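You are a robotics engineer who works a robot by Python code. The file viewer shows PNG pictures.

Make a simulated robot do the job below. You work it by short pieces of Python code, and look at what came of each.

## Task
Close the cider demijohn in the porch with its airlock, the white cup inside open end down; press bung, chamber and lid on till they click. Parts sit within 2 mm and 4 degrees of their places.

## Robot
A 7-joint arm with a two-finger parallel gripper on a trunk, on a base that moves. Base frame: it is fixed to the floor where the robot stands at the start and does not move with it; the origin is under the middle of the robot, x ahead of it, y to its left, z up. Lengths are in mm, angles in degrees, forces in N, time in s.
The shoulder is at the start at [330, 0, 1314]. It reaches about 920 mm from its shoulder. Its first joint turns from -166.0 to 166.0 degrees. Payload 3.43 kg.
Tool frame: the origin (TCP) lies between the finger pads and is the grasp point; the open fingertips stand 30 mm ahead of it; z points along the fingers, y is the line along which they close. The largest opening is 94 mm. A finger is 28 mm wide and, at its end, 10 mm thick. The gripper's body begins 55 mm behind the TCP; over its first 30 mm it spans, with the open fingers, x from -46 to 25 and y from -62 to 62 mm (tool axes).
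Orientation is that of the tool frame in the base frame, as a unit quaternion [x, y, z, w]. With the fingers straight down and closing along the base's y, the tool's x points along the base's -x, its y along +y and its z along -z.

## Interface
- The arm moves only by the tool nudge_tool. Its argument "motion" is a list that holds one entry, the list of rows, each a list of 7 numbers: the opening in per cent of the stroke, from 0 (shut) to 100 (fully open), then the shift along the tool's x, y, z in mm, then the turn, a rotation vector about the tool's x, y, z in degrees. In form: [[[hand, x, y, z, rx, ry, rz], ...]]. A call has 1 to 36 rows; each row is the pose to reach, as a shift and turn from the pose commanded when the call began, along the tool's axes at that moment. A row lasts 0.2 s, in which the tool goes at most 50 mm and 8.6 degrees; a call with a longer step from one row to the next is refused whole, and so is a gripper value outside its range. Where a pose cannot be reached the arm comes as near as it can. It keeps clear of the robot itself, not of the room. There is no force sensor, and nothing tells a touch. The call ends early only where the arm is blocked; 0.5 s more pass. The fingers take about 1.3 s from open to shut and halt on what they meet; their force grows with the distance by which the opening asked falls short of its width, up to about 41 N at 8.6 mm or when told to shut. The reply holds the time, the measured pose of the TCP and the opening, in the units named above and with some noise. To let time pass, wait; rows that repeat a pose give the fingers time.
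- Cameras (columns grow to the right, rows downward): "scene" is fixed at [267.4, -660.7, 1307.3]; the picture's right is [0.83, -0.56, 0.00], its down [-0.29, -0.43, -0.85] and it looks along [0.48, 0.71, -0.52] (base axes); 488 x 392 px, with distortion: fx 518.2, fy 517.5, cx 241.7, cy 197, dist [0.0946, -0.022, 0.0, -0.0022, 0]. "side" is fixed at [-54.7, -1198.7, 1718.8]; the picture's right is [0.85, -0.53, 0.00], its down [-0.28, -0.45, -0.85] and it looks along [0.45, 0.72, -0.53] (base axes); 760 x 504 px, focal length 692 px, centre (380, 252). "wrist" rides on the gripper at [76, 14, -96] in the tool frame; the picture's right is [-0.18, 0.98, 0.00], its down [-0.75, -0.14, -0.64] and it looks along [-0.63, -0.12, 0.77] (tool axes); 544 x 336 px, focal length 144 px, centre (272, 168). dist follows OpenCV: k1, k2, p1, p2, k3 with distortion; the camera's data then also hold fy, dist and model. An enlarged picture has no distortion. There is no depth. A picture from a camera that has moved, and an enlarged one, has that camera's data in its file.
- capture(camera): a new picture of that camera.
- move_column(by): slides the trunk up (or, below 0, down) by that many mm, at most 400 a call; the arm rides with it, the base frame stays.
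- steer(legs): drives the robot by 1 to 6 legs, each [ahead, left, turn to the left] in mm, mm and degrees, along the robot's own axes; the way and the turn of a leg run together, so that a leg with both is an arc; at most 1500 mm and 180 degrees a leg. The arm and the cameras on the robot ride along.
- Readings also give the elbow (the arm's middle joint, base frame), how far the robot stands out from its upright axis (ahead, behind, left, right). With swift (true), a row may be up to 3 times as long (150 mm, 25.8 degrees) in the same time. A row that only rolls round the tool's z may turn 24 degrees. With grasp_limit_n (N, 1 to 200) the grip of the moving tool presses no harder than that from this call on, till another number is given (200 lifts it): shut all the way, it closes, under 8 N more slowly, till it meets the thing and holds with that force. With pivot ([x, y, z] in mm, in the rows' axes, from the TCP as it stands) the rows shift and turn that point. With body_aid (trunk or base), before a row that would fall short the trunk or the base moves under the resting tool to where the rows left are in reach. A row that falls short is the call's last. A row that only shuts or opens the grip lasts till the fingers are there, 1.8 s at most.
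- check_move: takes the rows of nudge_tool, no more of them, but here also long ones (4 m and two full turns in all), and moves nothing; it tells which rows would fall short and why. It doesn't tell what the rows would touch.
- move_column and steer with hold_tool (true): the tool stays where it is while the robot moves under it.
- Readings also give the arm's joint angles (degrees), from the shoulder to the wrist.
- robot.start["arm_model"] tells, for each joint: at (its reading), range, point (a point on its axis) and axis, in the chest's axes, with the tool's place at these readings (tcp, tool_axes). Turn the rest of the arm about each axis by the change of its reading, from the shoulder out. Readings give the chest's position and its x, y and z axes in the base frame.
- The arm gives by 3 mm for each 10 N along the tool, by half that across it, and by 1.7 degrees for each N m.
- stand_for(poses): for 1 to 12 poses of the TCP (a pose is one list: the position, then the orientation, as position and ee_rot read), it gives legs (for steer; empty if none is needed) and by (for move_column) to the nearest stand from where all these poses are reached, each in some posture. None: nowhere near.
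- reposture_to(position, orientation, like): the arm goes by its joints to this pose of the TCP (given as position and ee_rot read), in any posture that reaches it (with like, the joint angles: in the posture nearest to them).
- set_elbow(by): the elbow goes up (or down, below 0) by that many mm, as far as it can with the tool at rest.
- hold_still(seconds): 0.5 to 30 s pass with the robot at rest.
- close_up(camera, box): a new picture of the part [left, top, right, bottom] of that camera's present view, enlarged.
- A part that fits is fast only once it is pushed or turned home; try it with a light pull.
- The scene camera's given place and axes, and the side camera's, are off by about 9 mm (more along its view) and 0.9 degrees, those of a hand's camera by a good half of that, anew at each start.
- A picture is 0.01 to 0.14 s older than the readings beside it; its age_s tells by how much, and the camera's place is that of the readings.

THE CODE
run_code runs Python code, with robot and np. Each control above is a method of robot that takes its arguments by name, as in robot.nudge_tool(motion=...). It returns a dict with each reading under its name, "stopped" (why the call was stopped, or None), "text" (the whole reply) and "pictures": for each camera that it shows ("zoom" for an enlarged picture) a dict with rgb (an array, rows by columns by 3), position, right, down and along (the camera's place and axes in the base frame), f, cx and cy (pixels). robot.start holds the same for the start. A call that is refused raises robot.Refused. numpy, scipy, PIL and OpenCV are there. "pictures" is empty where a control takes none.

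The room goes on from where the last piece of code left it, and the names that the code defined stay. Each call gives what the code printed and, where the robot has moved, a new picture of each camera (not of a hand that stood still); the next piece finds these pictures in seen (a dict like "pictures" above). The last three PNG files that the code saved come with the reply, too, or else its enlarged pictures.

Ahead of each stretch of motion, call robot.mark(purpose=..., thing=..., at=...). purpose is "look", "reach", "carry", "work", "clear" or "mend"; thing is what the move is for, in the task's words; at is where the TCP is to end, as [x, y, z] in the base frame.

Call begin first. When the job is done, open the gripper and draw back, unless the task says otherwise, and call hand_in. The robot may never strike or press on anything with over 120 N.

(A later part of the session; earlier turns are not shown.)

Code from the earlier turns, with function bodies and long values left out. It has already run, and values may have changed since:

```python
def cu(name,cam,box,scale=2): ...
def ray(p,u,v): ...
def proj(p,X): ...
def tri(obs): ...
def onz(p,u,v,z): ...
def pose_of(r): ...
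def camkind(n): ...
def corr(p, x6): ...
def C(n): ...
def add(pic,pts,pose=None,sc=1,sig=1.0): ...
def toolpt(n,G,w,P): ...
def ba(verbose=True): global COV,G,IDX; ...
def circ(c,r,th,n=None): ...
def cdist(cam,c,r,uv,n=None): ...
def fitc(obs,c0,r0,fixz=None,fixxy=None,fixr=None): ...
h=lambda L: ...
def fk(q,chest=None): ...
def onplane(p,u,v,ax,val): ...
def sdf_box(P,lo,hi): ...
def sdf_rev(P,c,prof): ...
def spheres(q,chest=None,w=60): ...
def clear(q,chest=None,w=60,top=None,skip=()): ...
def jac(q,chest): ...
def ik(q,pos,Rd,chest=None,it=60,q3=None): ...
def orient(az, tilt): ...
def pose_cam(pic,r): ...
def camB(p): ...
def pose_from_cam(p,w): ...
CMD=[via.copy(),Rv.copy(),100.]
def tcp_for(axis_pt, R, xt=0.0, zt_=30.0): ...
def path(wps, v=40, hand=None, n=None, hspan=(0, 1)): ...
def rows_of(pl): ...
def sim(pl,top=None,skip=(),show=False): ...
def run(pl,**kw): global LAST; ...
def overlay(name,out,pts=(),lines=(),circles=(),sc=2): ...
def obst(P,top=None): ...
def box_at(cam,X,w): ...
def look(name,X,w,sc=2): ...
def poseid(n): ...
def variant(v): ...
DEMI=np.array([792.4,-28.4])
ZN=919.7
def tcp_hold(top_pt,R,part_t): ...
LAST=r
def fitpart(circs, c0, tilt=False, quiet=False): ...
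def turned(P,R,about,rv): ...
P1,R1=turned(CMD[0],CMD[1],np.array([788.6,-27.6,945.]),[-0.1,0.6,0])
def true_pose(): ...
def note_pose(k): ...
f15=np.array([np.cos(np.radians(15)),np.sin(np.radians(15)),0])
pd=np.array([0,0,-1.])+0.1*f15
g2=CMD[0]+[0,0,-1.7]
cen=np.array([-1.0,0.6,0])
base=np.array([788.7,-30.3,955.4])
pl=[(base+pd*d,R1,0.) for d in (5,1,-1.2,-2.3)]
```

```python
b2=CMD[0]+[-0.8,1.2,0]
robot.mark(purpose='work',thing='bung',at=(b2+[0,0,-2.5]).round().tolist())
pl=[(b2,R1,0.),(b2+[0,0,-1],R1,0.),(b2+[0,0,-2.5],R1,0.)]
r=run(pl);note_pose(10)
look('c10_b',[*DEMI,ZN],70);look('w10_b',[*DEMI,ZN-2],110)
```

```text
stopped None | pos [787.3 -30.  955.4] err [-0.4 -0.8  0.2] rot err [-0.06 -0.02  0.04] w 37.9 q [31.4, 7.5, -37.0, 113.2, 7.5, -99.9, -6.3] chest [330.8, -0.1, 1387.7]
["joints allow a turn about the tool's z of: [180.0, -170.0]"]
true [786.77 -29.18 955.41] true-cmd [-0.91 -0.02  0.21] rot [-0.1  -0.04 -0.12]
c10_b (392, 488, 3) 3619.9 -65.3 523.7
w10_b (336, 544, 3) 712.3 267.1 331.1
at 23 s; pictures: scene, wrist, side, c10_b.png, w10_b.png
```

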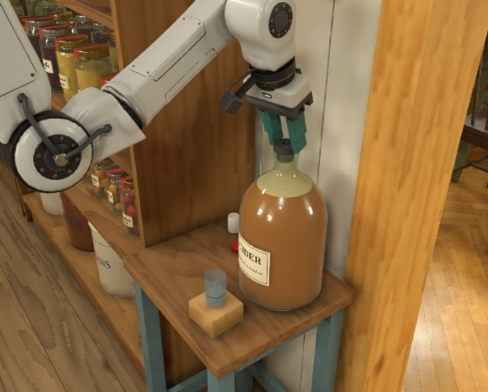

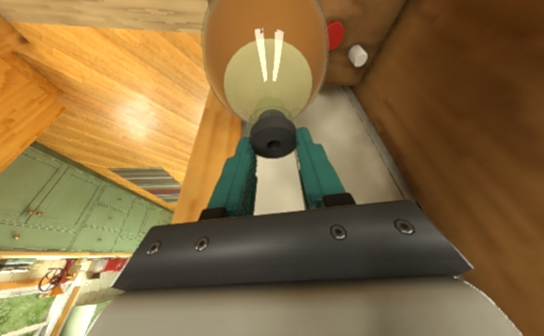

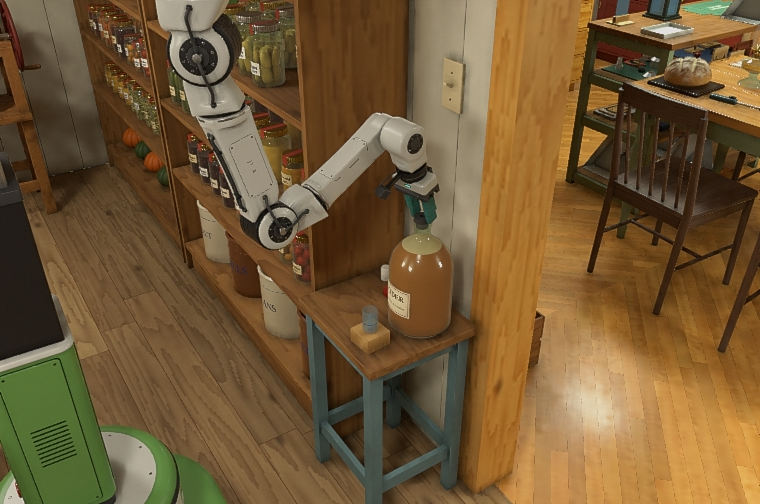

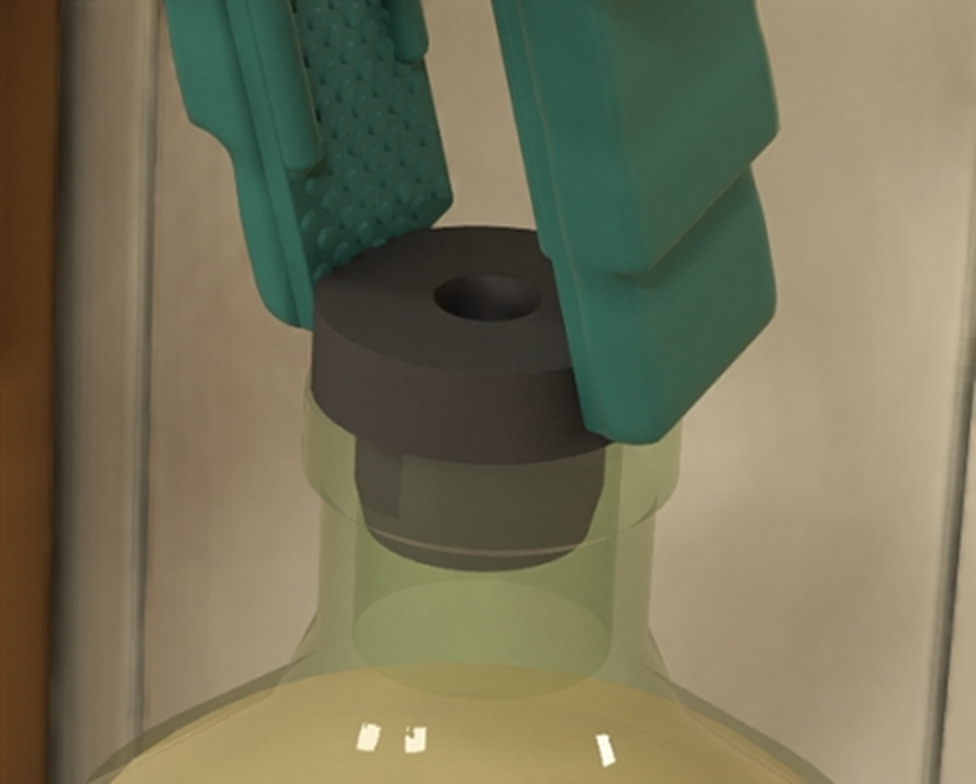

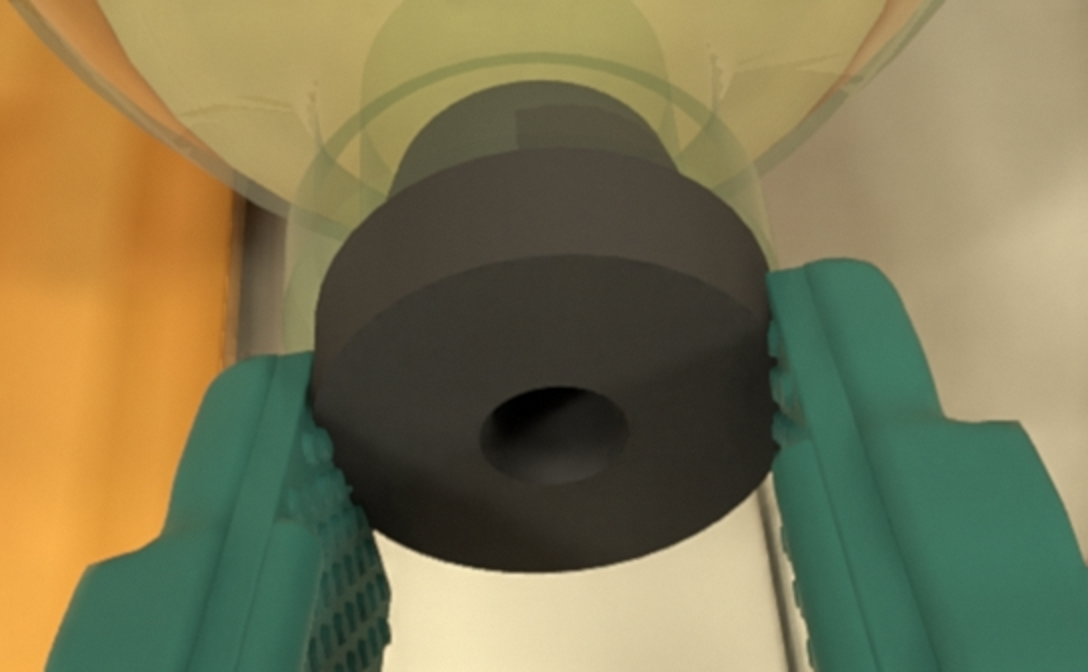

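```python
b3=CMD[0]+[0.45,-0.5,0]
pd=np.array([0,0,-1.])+0.15*f15
robot.mark(purpose='work',thing='bung',at=b3.round().tolist())
pl=[(b3+pd*d,R1,0.) for d in (0,3,6,9,11.5,13.5)]
r=run(pl);note_pose(11)
look('c11_b',[*DEMI,ZN],70);look('w11_b',[*DEMI,ZN-2],110)
```

```text
stopped None | pos [787.4 -30.2 955. ] err [-2.7 -1.1 13.3] rot err [-0.06 -0.02  0.04] w 37.9 q [31.3, 7.6, -36.8, 112.8, 7.6, -99.6, -6.3] chest [328.0, 0.3, 1387.5]
["joints allow a turn about the tool's z of: [180.0, -170.0]"]
true [786.85 -29.39 955.18] true-cmd [-3.23 -0.26 13.48] rot [-0.1  -0.03 -0.12]
c11_b (392, 488, 3) 3619.9 -65.3 523.7
w11_b (336, 544, 3) 712.3 267.1 331.1
at 25 s; pictures: scene, wrist, side, c11_b.png, w11_b.png
```

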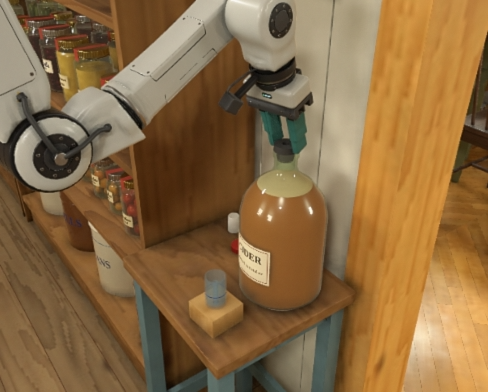

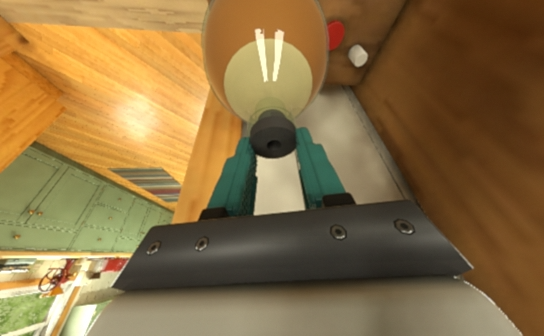

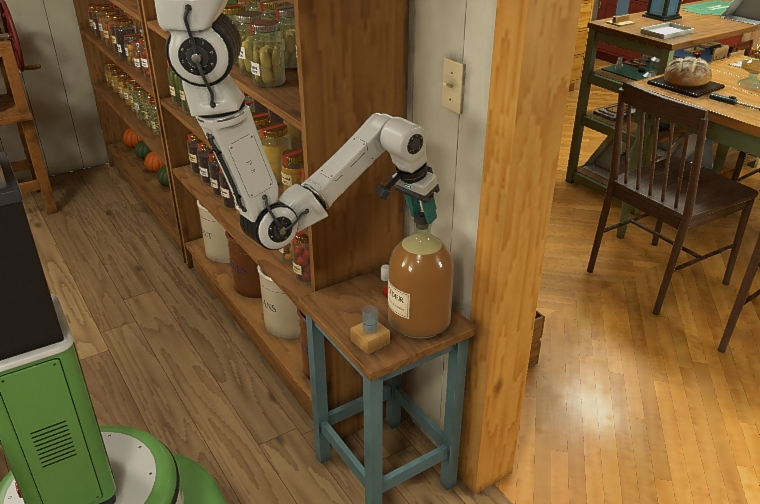

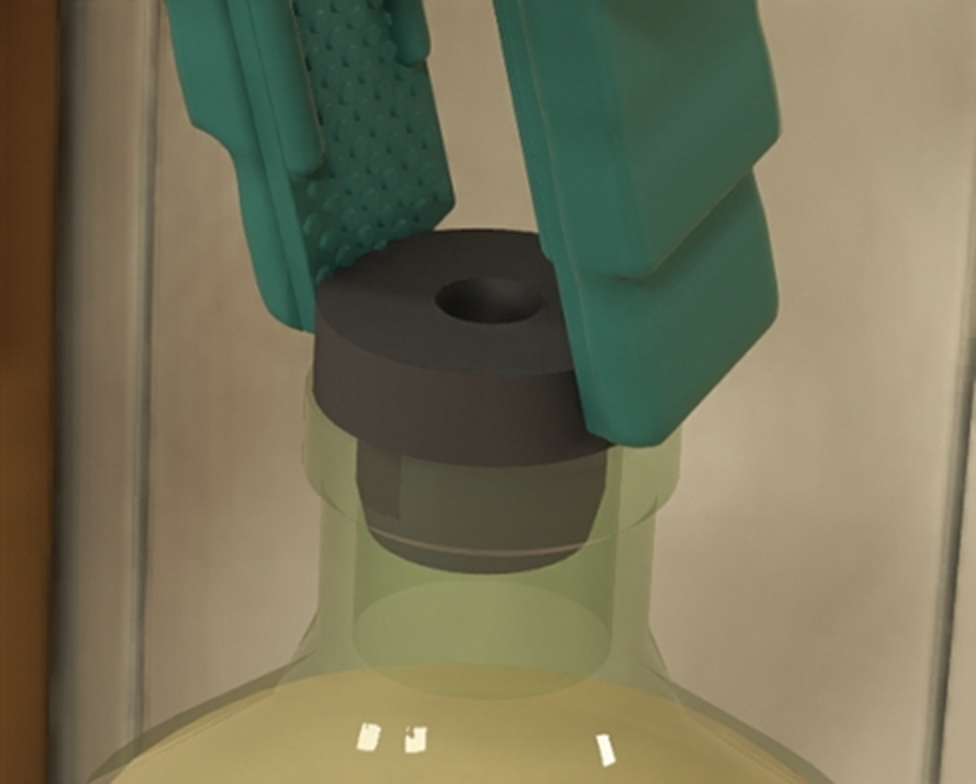

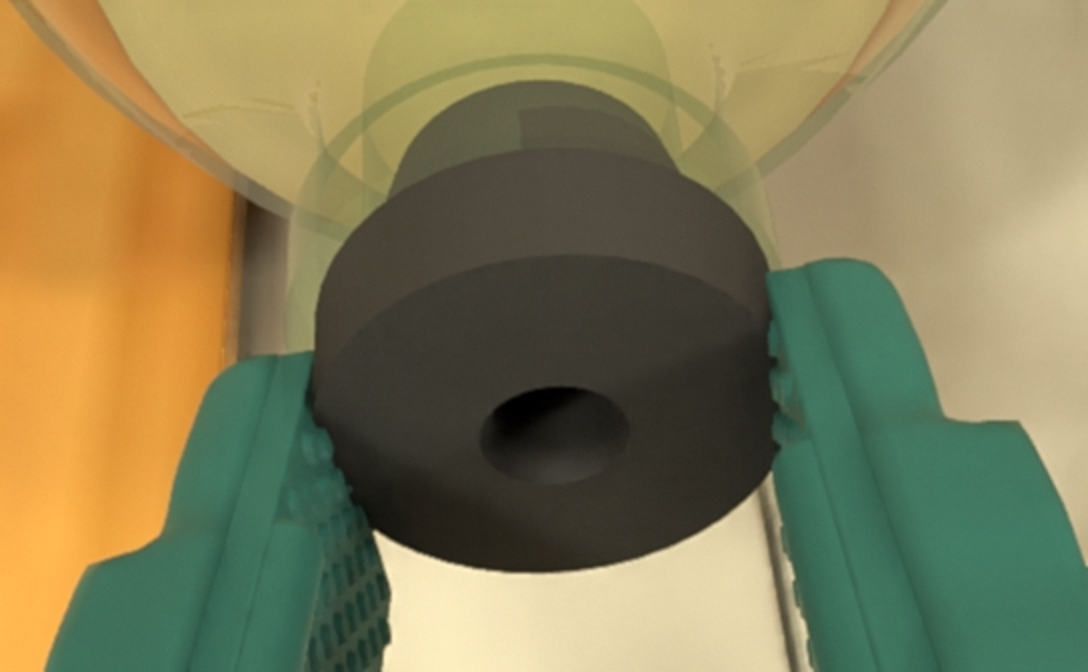

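```python
print(LAST['text'])
b4=np.array([787.7,-29.3,955.3])
robot.mark(purpose='work',thing='bung',at=(b4+[0,0,2]).round().tolist())
pl=[(b4+pd*d,R1,0.) for d in (8,3,0,-1.2,-2.1)]
r=run(pl);note_pose(12)
look('c12_b',[*DEMI,ZN],70)
```

```text
time_s: 24.8
position: [787.4, -30.2, 955.0]
ee_rot: [-0.129, 0.977, 0.022, 0.167]
width: 37.9
joint angles: [31.3, 7.6, -36.8, 112.8, 7.6, -99.6, -6.3]
elbow: [409.3, -23.1, 1026.9]
joints allow a turn about the tool's z of: [180.0, -170.0]
trunk travel left (down, up): [-584.0, 26.0]
robot x, y, heading: [1.3, 0.4, -0.0]
stands out: [817.0, 451.0, 290.0, 290.0]
chest position: [328.0, 0.3, 1387.5]
chest axes: [[1.0, 0.0001, 0.0008], [-0.0001, 1.0, -0.0001], [-0.0008, 0.0001, 1.0]]
stopped None | pos [786.9 -30.3 957.3] err [-0.5 -0.9 -0.1] rot err [-0.08  0.09  0.05] w 37.9 q [31.1, 7.7, -36.7, 113.3, 7.6, -100.3, -6.1] chest [329.7, 0.8, 1386.7]
["joints allow a turn about the tool's z of: [180.0, -170.0]"]
true [787.57 -29.15 956.78] true-cmd [ 0.18  0.23 -0.62] rot [-0.06  0.14 -0.18]
c12_b (392, 488, 3) 3619.9 -65.3 523.7
at 26 s; pictures: scene, wrist, side, c12_b.png
```

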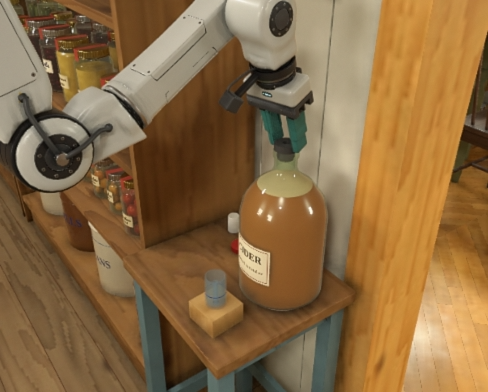

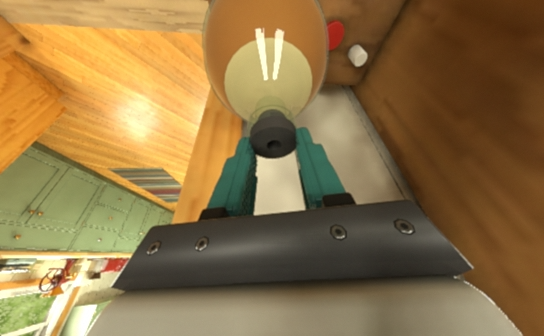

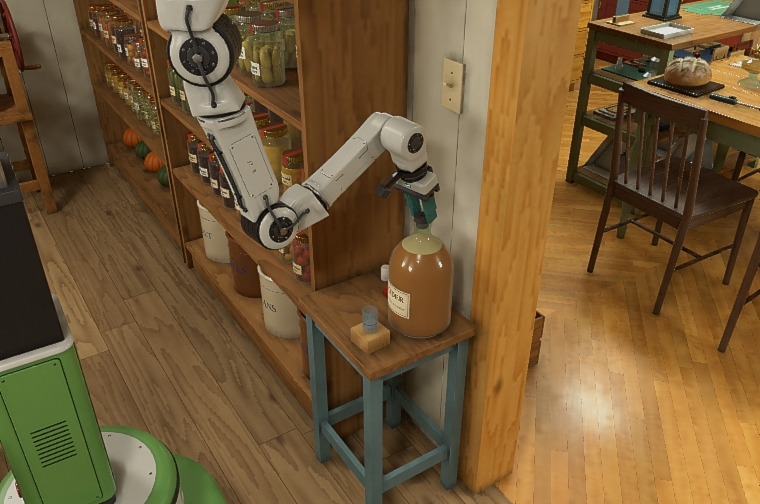

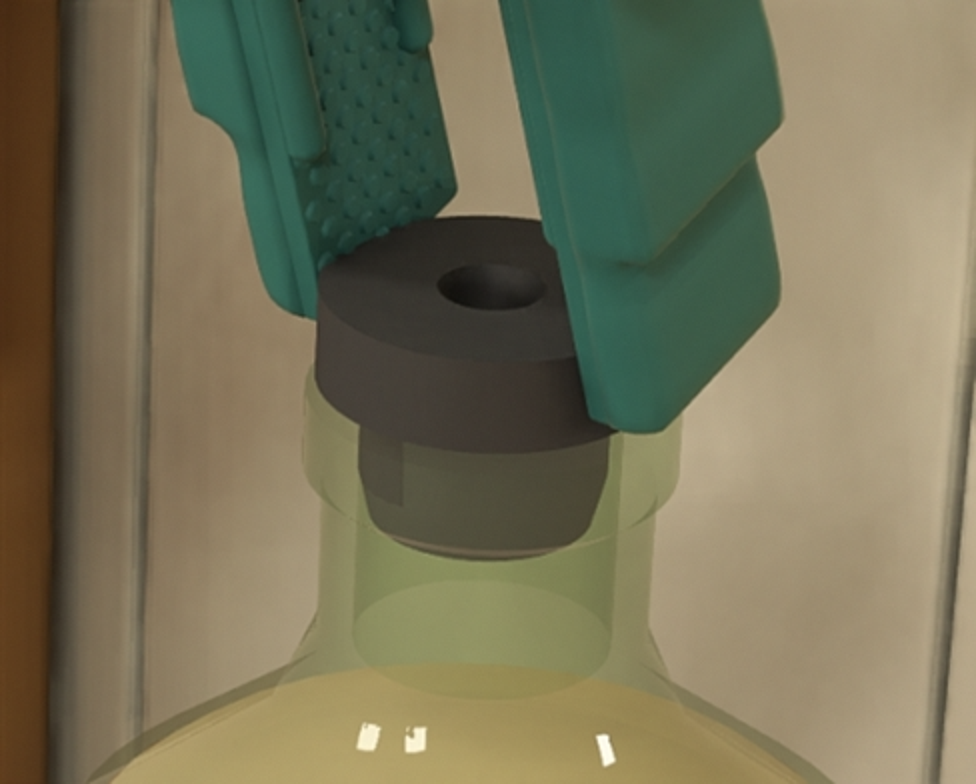

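```python
robot.mark(purpose='work',thing='bung',at=CMD[0].round().tolist())
r=run([(CMD[0],R1,49.)]);note_pose(13)
look('c13_b',[*DEMI,ZN],70);look('w13_b',[*DEMI,ZN-2],110)
```

```text
stopped None | pos [787.1 -30.2 957.2] err [-0.3 -0.8 -0.2] rot err [-0.08  0.09  0.05] w 45.9 q [31.1, 7.8, -36.7, 113.3, 7.6, -100.2, -6.1] chest [329.6, 0.8, 1386.7]
["joints allow a turn about the tool's z of: [180.0, -170.0]"]
true [787.77 -29.02 956.68] true-cmd [ 0.38  0.36 -0.72] rot [-0.06  0.14 -0.17]
c13_b (392, 488, 3) 3619.9 -65.3 523.7
w13_b (336, 544, 3) 712.3 267.1 340.9
at 27 s; pictures: scene, wrist, side, c13_b.png, w13_b.png
```

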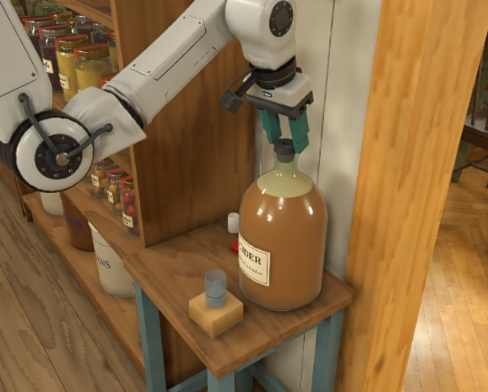

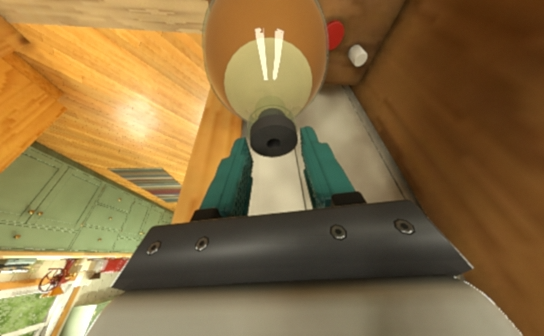

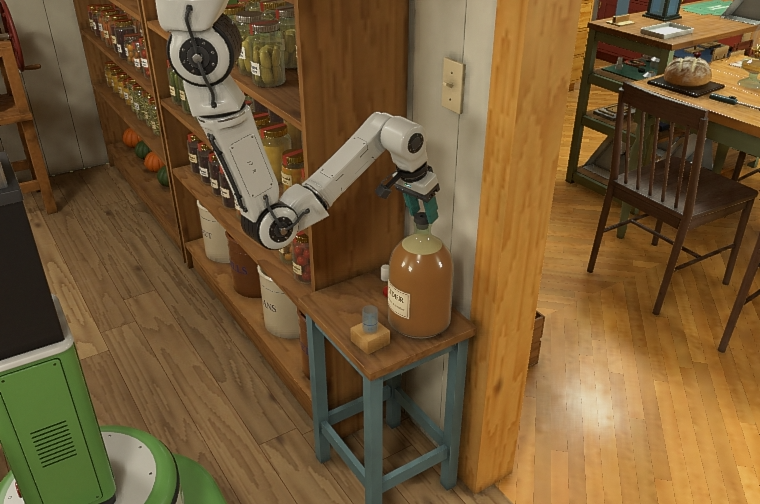

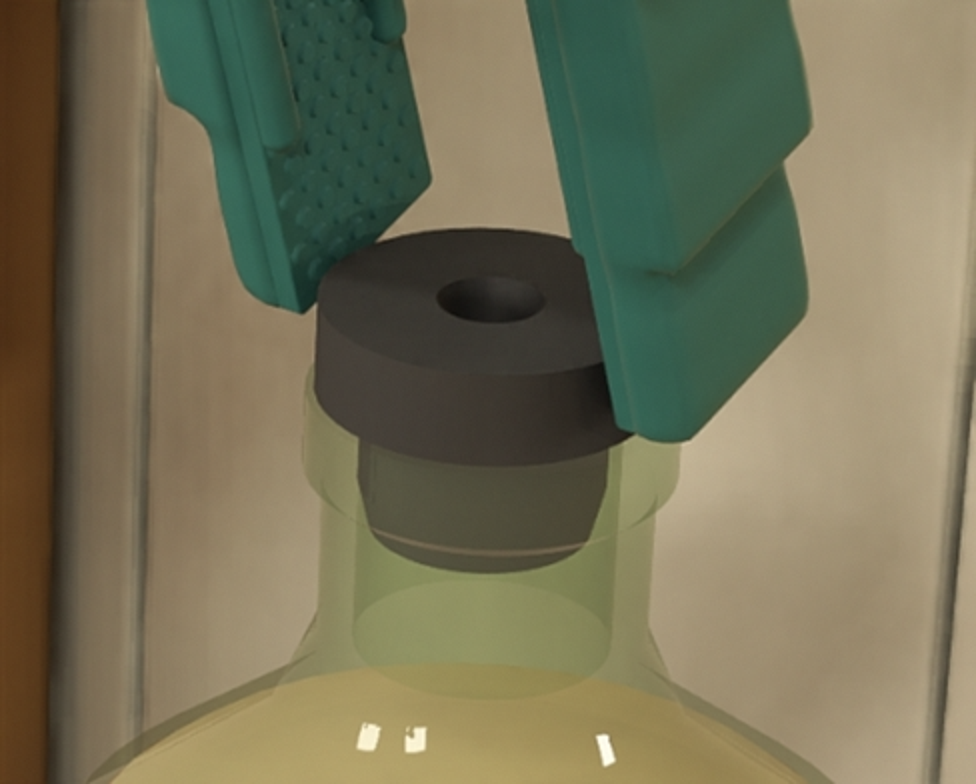

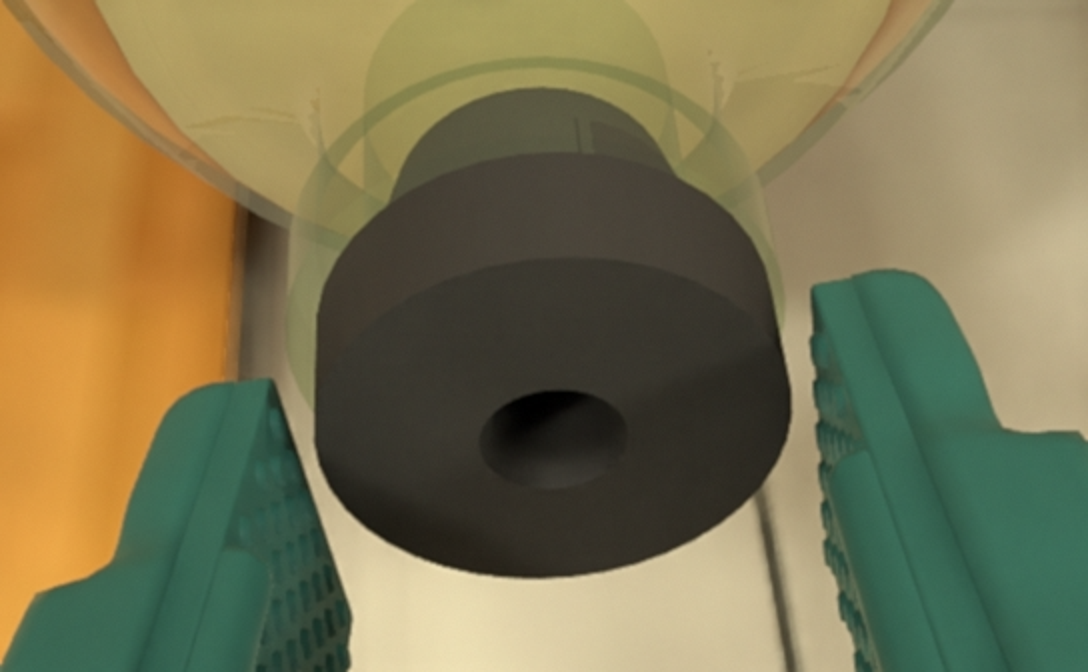

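```python
print(LAST['chest axes'])
top0=CMD[0]+[7.3,1.7,7.6]      # low corners of the fingertips on the bung's top
robot.mark(purpose='work',thing='bung',at=top0.round().tolist())
pl=[(CMD[0]+[1,0.2,6],R1,49.),(top0+[-2,-0.5,3.5],R1,49.),(top0+[0,0,3.5],R1,49.),(top0+[0,0,3.5],R1,15.),(top0+[0,0,1],R1,15.)]
pl+=[(top0+pd*d,R1,15.) for d in (1.5,4,6.5,9,11,13,14.5,16)]
r=run(pl);note_pose(14);print(r['chest axes'])
look('c14_b',[*DEMI,ZN],70);look('w14_b',[*DEMI,ZN-2],110)
```

```text
[[1.0, 0.0, -0.0002], [0.0, 1.0, 0.0], [0.0002, 0.0, 1.0]]
stopped None | pos [795.9 -28.1 964.2] err [-1.1 -1.  15.2] rot err [-0.06 -0.02  0.04] w 13.8 q [34.3, 9.6, -41.0, 112.7, 8.9, -100.5, -4.3] chest [328.9, -0.1, 1388.7]
["joints allow a turn about the tool's z of: [180.0, -170.0]"]
true [794.32 -27.66 964.3 ] true-cmd [-2.7 -0.6 15.3] rot [-0.11  0.01 -0.15]
[[1.0, 0.0001, 0.0009], [-0.0001, 1.0, -0.0001], [-0.0009, 0.0001, 1.0]]
c14_b (392, 488, 3) 3619.9 -65.3 523.7
w14_b (336, 544, 3) 712.3 276.9 395.3
at 31 s; pictures: scene, wrist, side, c14_b.png, w14_b.png
```

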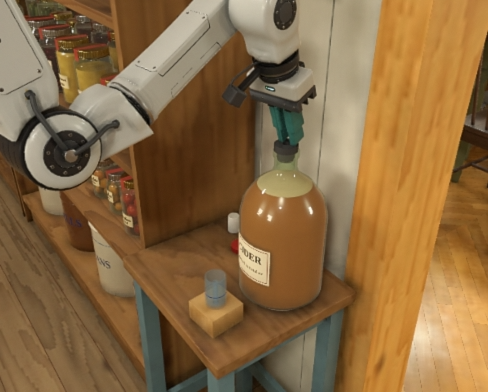

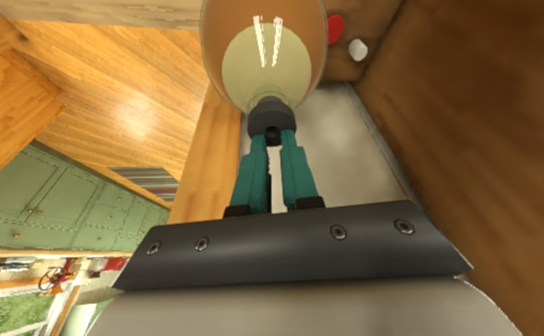

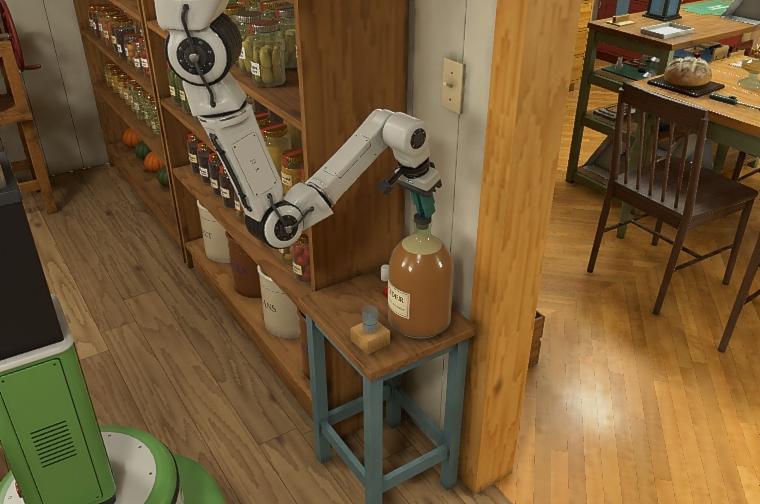

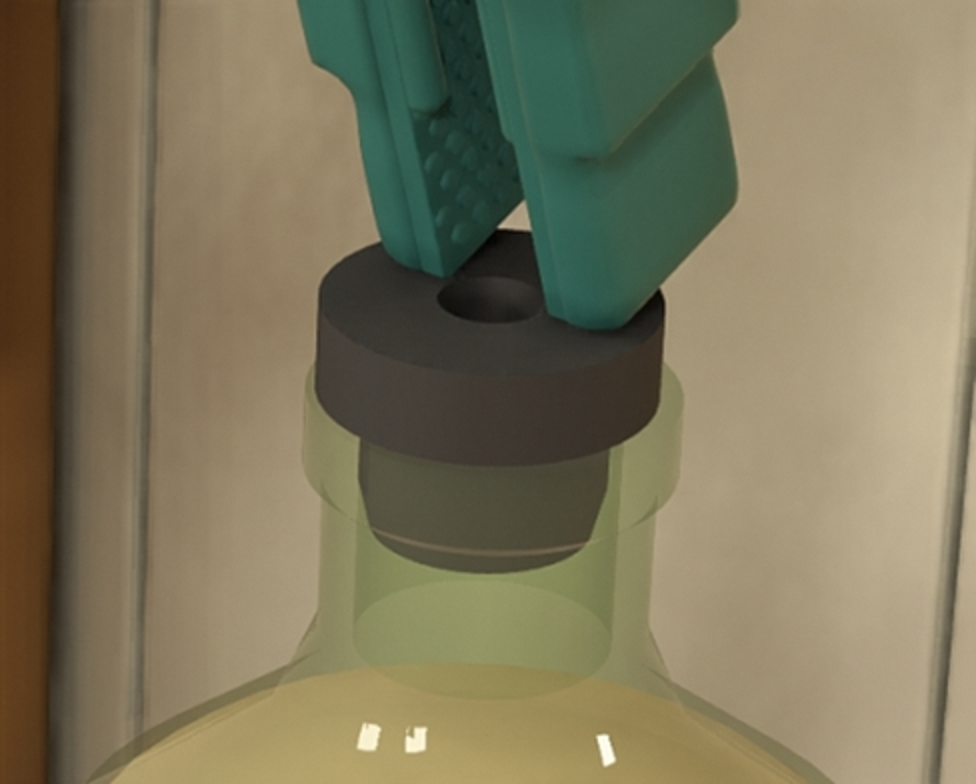

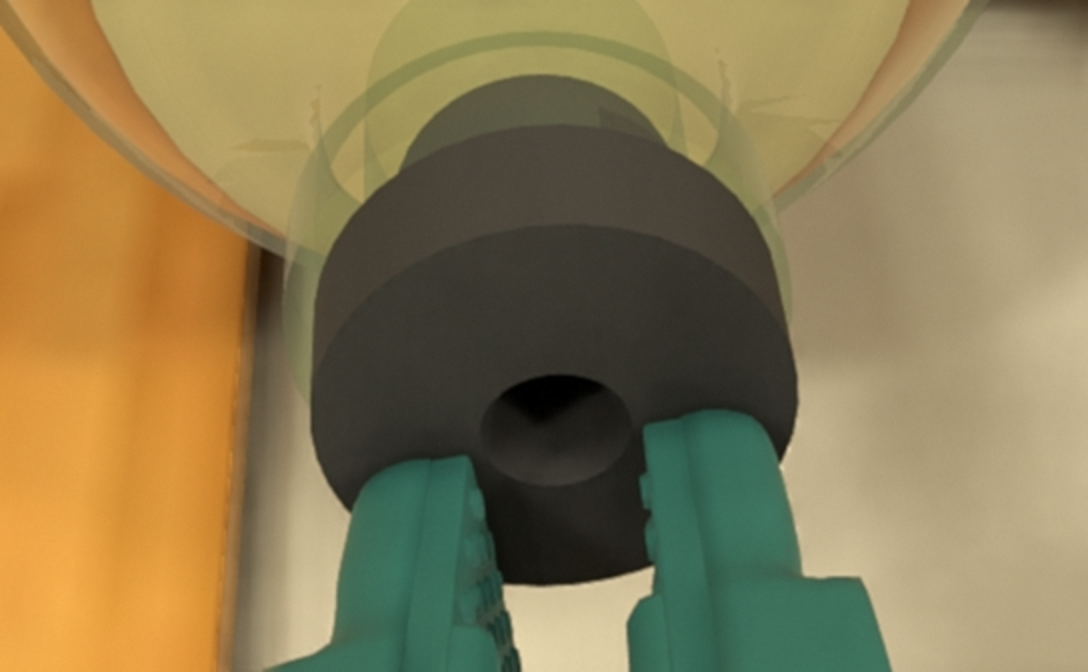

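```python
g3=np.array([788.2,-29.4,955.8])
robot.mark(purpose='work',thing='bung',at=(g3+[0,0,3]).round().tolist())
pl=[(top0+pd*d,R1,15.) for d in (12,7,2.5,-1,-3)]+[(top0+pd*-3,R1,50.),(g3+[3,0.7,6],R1,50.),(g3+[0.5,0.1,1.5],R1,50.),(g3,R1,50.)]
r=run(pl)
look('c15_a',[*DEMI,ZN],70)
pl=[(g3,R1,0.),(g3+[0,0,1],R1,0.),(g3+[0,0,2],R1,0.),(g3+[0,0,3],R1,0.)]
r=run(pl,grasp_limit_n=2);note_pose(15);print(r['chest axes'])
look('c15_b',[*DEMI,ZN],70);look('w15_b',[*DEMI,ZN-2],110)
```

```text
stopped None | pos [788.5 -30.4 954.9] err [ 0.3 -1.  -0.9] rot err [-0.09  0.34 -0.08] w 46.9 q [34.6, 7.9, -40.5, 113.0, 8.1, -99.9, -5.7] chest [329.5, -1.1, 1388.4]
["joints allow a turn about the tool's z of: [180.0, -170.0]"]
c15_a (392, 488, 3) 3619.9 -65.3 523.7
stopped None | pos [790.  -29.6 959. ] err [ 1.8 -0.2  0.2] rot err [-0.09  0.34 -0.08] w 38.5 q [34.4, 8.3, -40.4, 113.2, 8.3, -100.4, -5.4] chest [329.5, -1.1, 1388.4]
["joints allow a turn about the tool's z of: [180.0, -170.0]"]
true [787.77 -30.6  958.37] true-cmd [-0.43 -1.2  -0.43] rot [-0.02  0.49 -0.12]
[[1.0, 0.0, -0.0002], [0.0, 1.0, 0.0], [0.0002, 0.0, 1.0]]
c15_b (392, 488, 3) 3619.9 -65.3 523.7
w15_b (336, 544, 3) 712.3 262.1 345.9
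at 37 s; pictures: scene, wrist, side, c15_a.png, c15_b.png, w15_b.png
```

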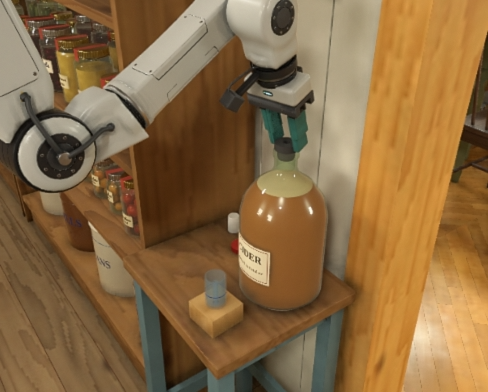

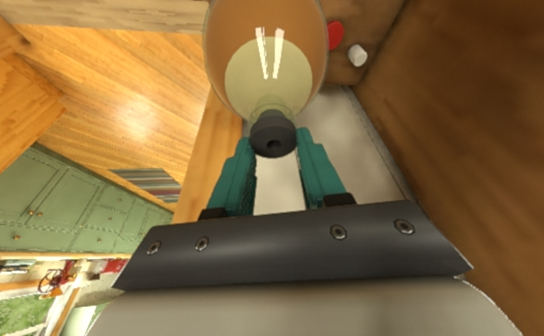

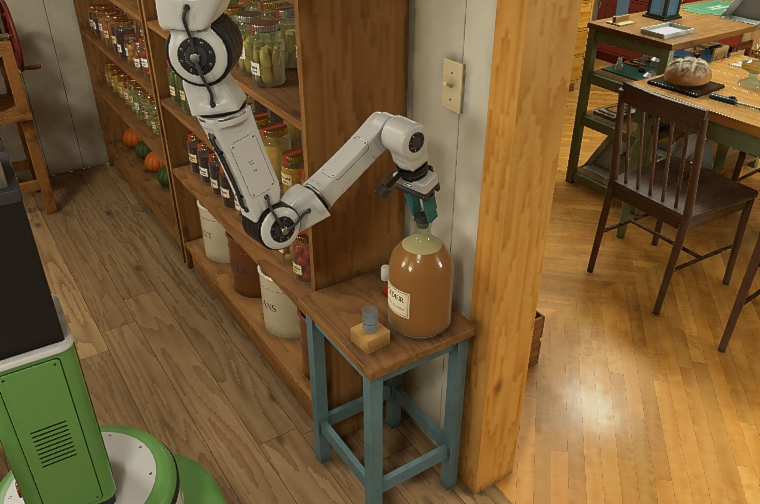

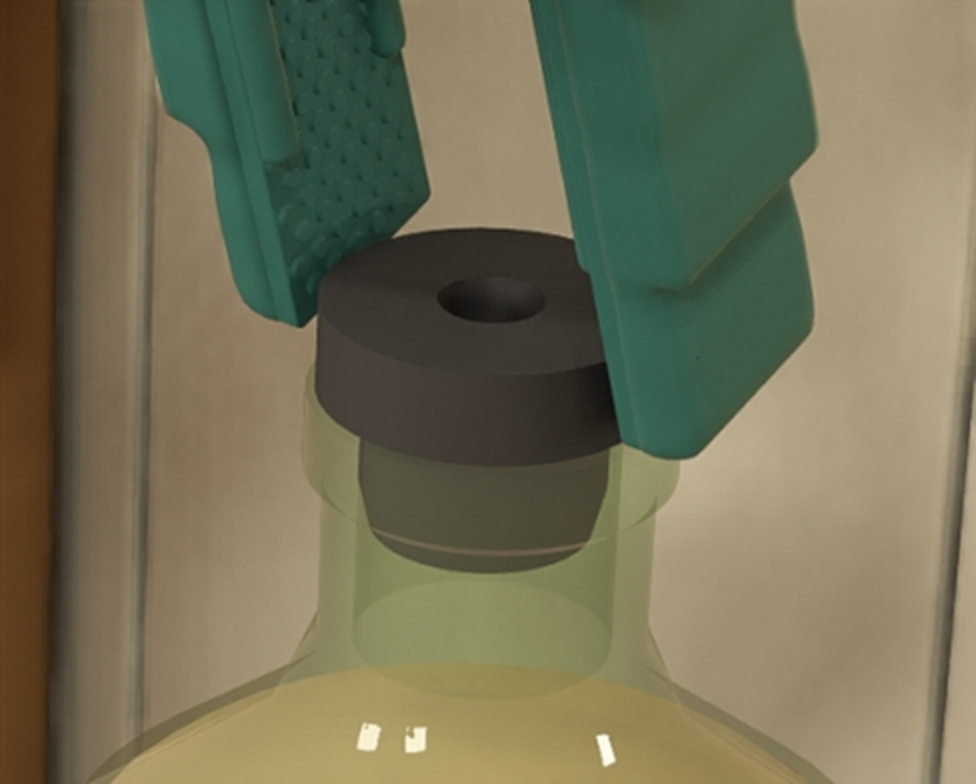

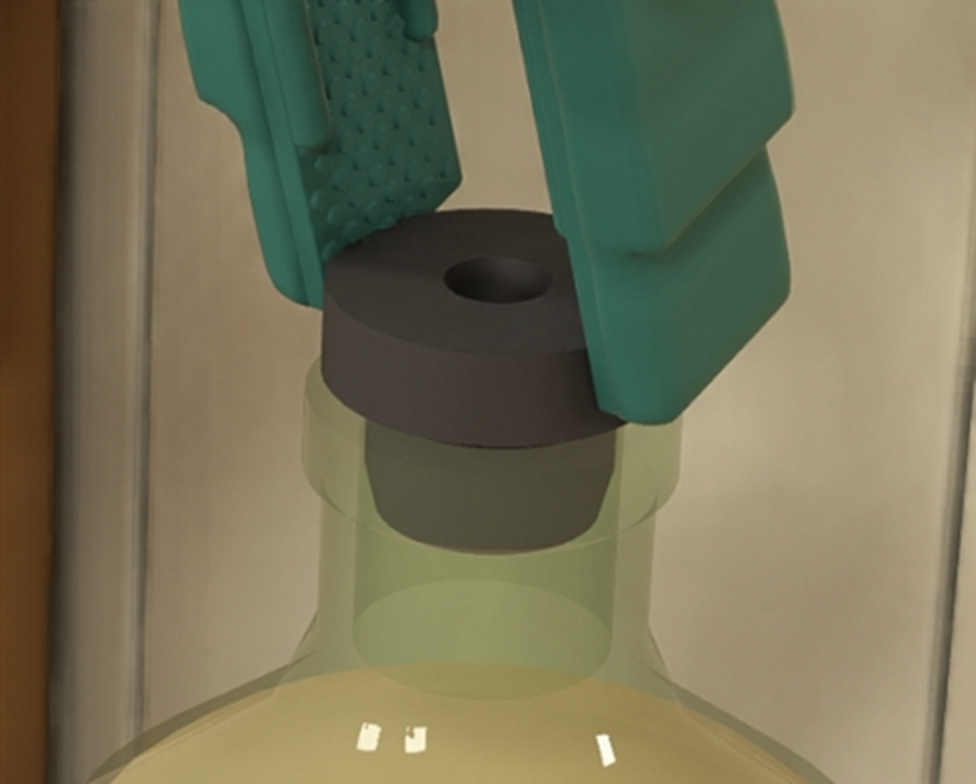

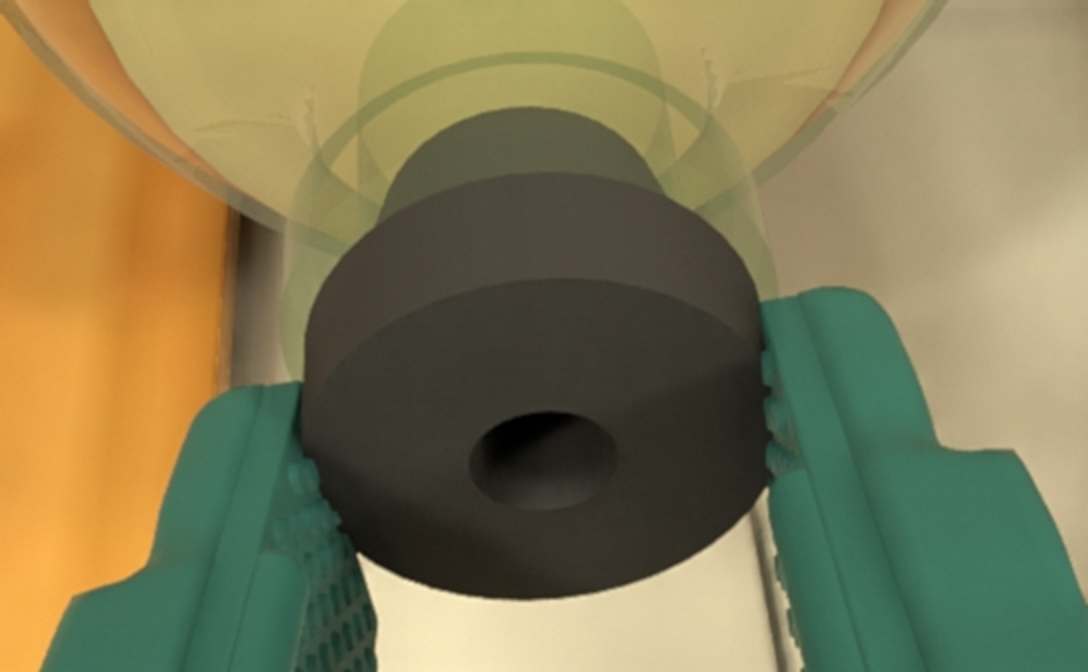

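```python
robot.mark(purpose='mend',thing='bung',at=(g3+[0,0,26]).round().tolist())
pl=[(g3+[0,0,z],R1,0.) for z in (3,7,14,21,25,26)]
r=run(pl,grasp_limit_n=200);note_pose(16)
look('c16_b',[*DEMI,ZN+10],70);look('w16_b',[*DEMI,ZN+3],130)
```

```text
stopped None | pos [787.9 -29.7 981.9] err [-0.3 -0.3  0.1] rot err [-0.38 -0.06 -0.13] w 37.8 q [33.8, 9.5, -40.2, 116.1, 8.7, -103.8, -4.4] chest [329.5, -1.1, 1388.4]
["joints allow a turn about the tool's z of: [180.0, -260.0]"]
true [787.96 -29.59 981.72] true-cmd [-0.24 -0.19 -0.08] rot [-0.3  -0.02 -0.22]
c16_b (392, 488, 3) 3619.9 -65.3 565.8
w16_b (336, 544, 3) 603.2 272.0 377.2
at 38 s; pictures: scene, wrist, side, c16_b.png, w16_b.png
```

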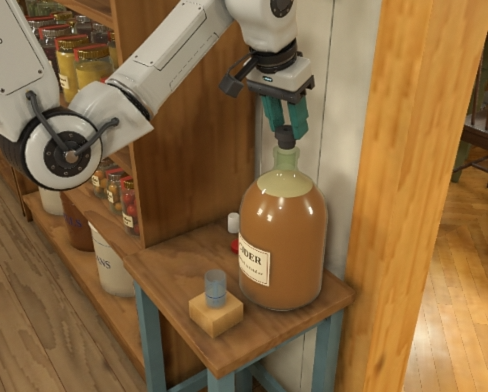

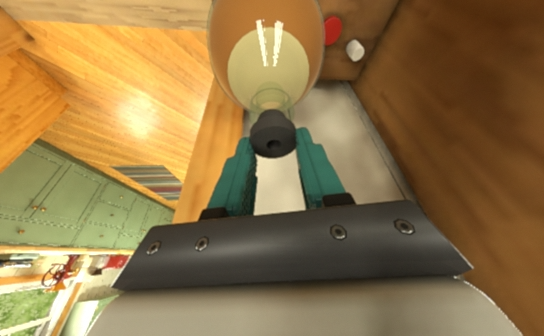

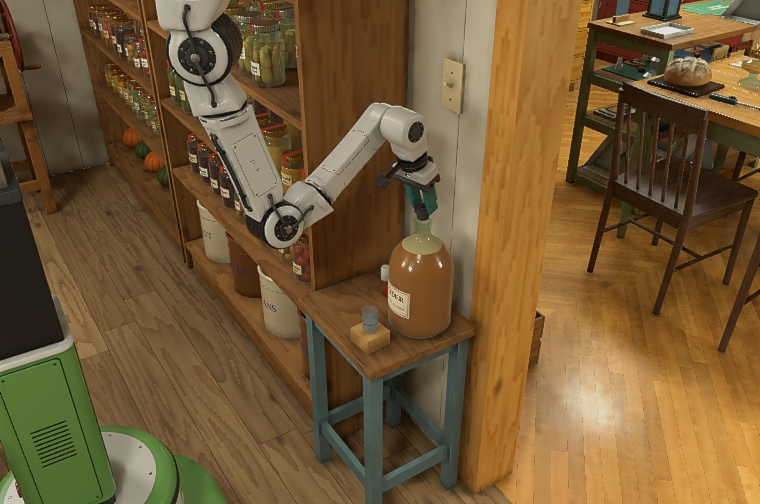

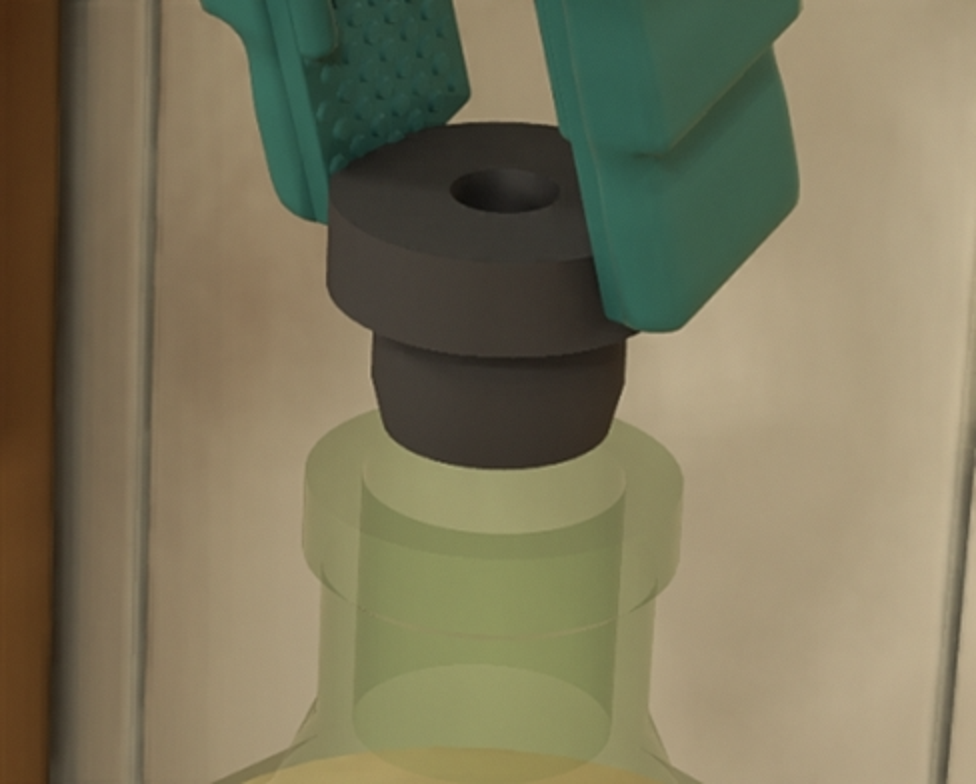

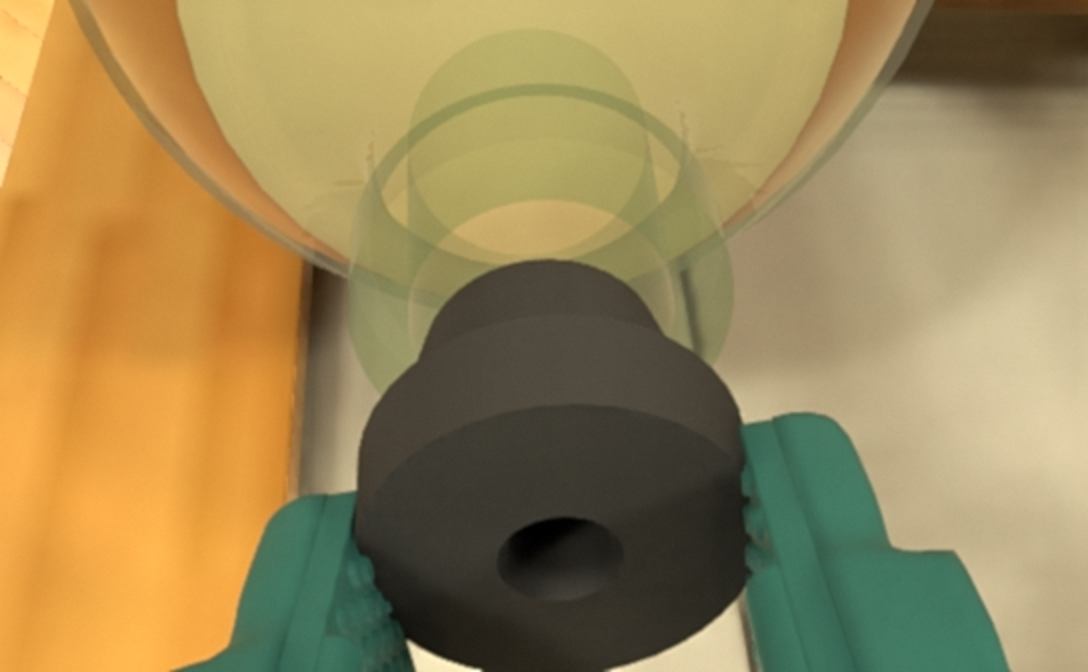

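```python
s4=CMD[0]+[0.2,0.1,-26.4]
robot.mark(purpose='work',thing='bung',at=s4.round().tolist())
pl=[(s4+[0,0,z],R1,0.) for z in (24,20,16,12,9,6.5,4.5,2.5,0.5)]+[(s4+pd*d,R1,0.) for d in (1.5,3.5,5.5,7.5,9)]
r=run(pl);note_pose(17);print(r['chest axes'])
look('c17_b',[*DEMI,ZN],70);look('w17_b',[*DEMI,ZN-2],110)
```

```text
stopped None | pos [789.  -29.8 955.4] err [-0.7 -0.8  9. ] rot err [-0.04 -0.02 -0.07] w 38.0 q [33.9, 8.0, -39.8, 112.8, 8.1, -99.6, -5.8] chest [329.1, -1.1, 1389.4]
["joints allow a turn about the tool's z of: [180.0, -170.0]"]
true [787.74 -29.09 955.4 ] true-cmd [-1.96 -0.14  9.  ] rot [ 0.    0.14 -0.02]
[[1.0, 0.0001, 0.0005], [-0.0001, 1.0, -0.0001], [-0.0005, 0.0001, 1.0]]
c17_b (392, 488, 3) 3619.9 -65.3 523.7
w17_b (336, 544, 3) 712.3 267.1 336.0
at 41 s; pictures: scene, wrist, side, c17_b.png, w17_b.png
```

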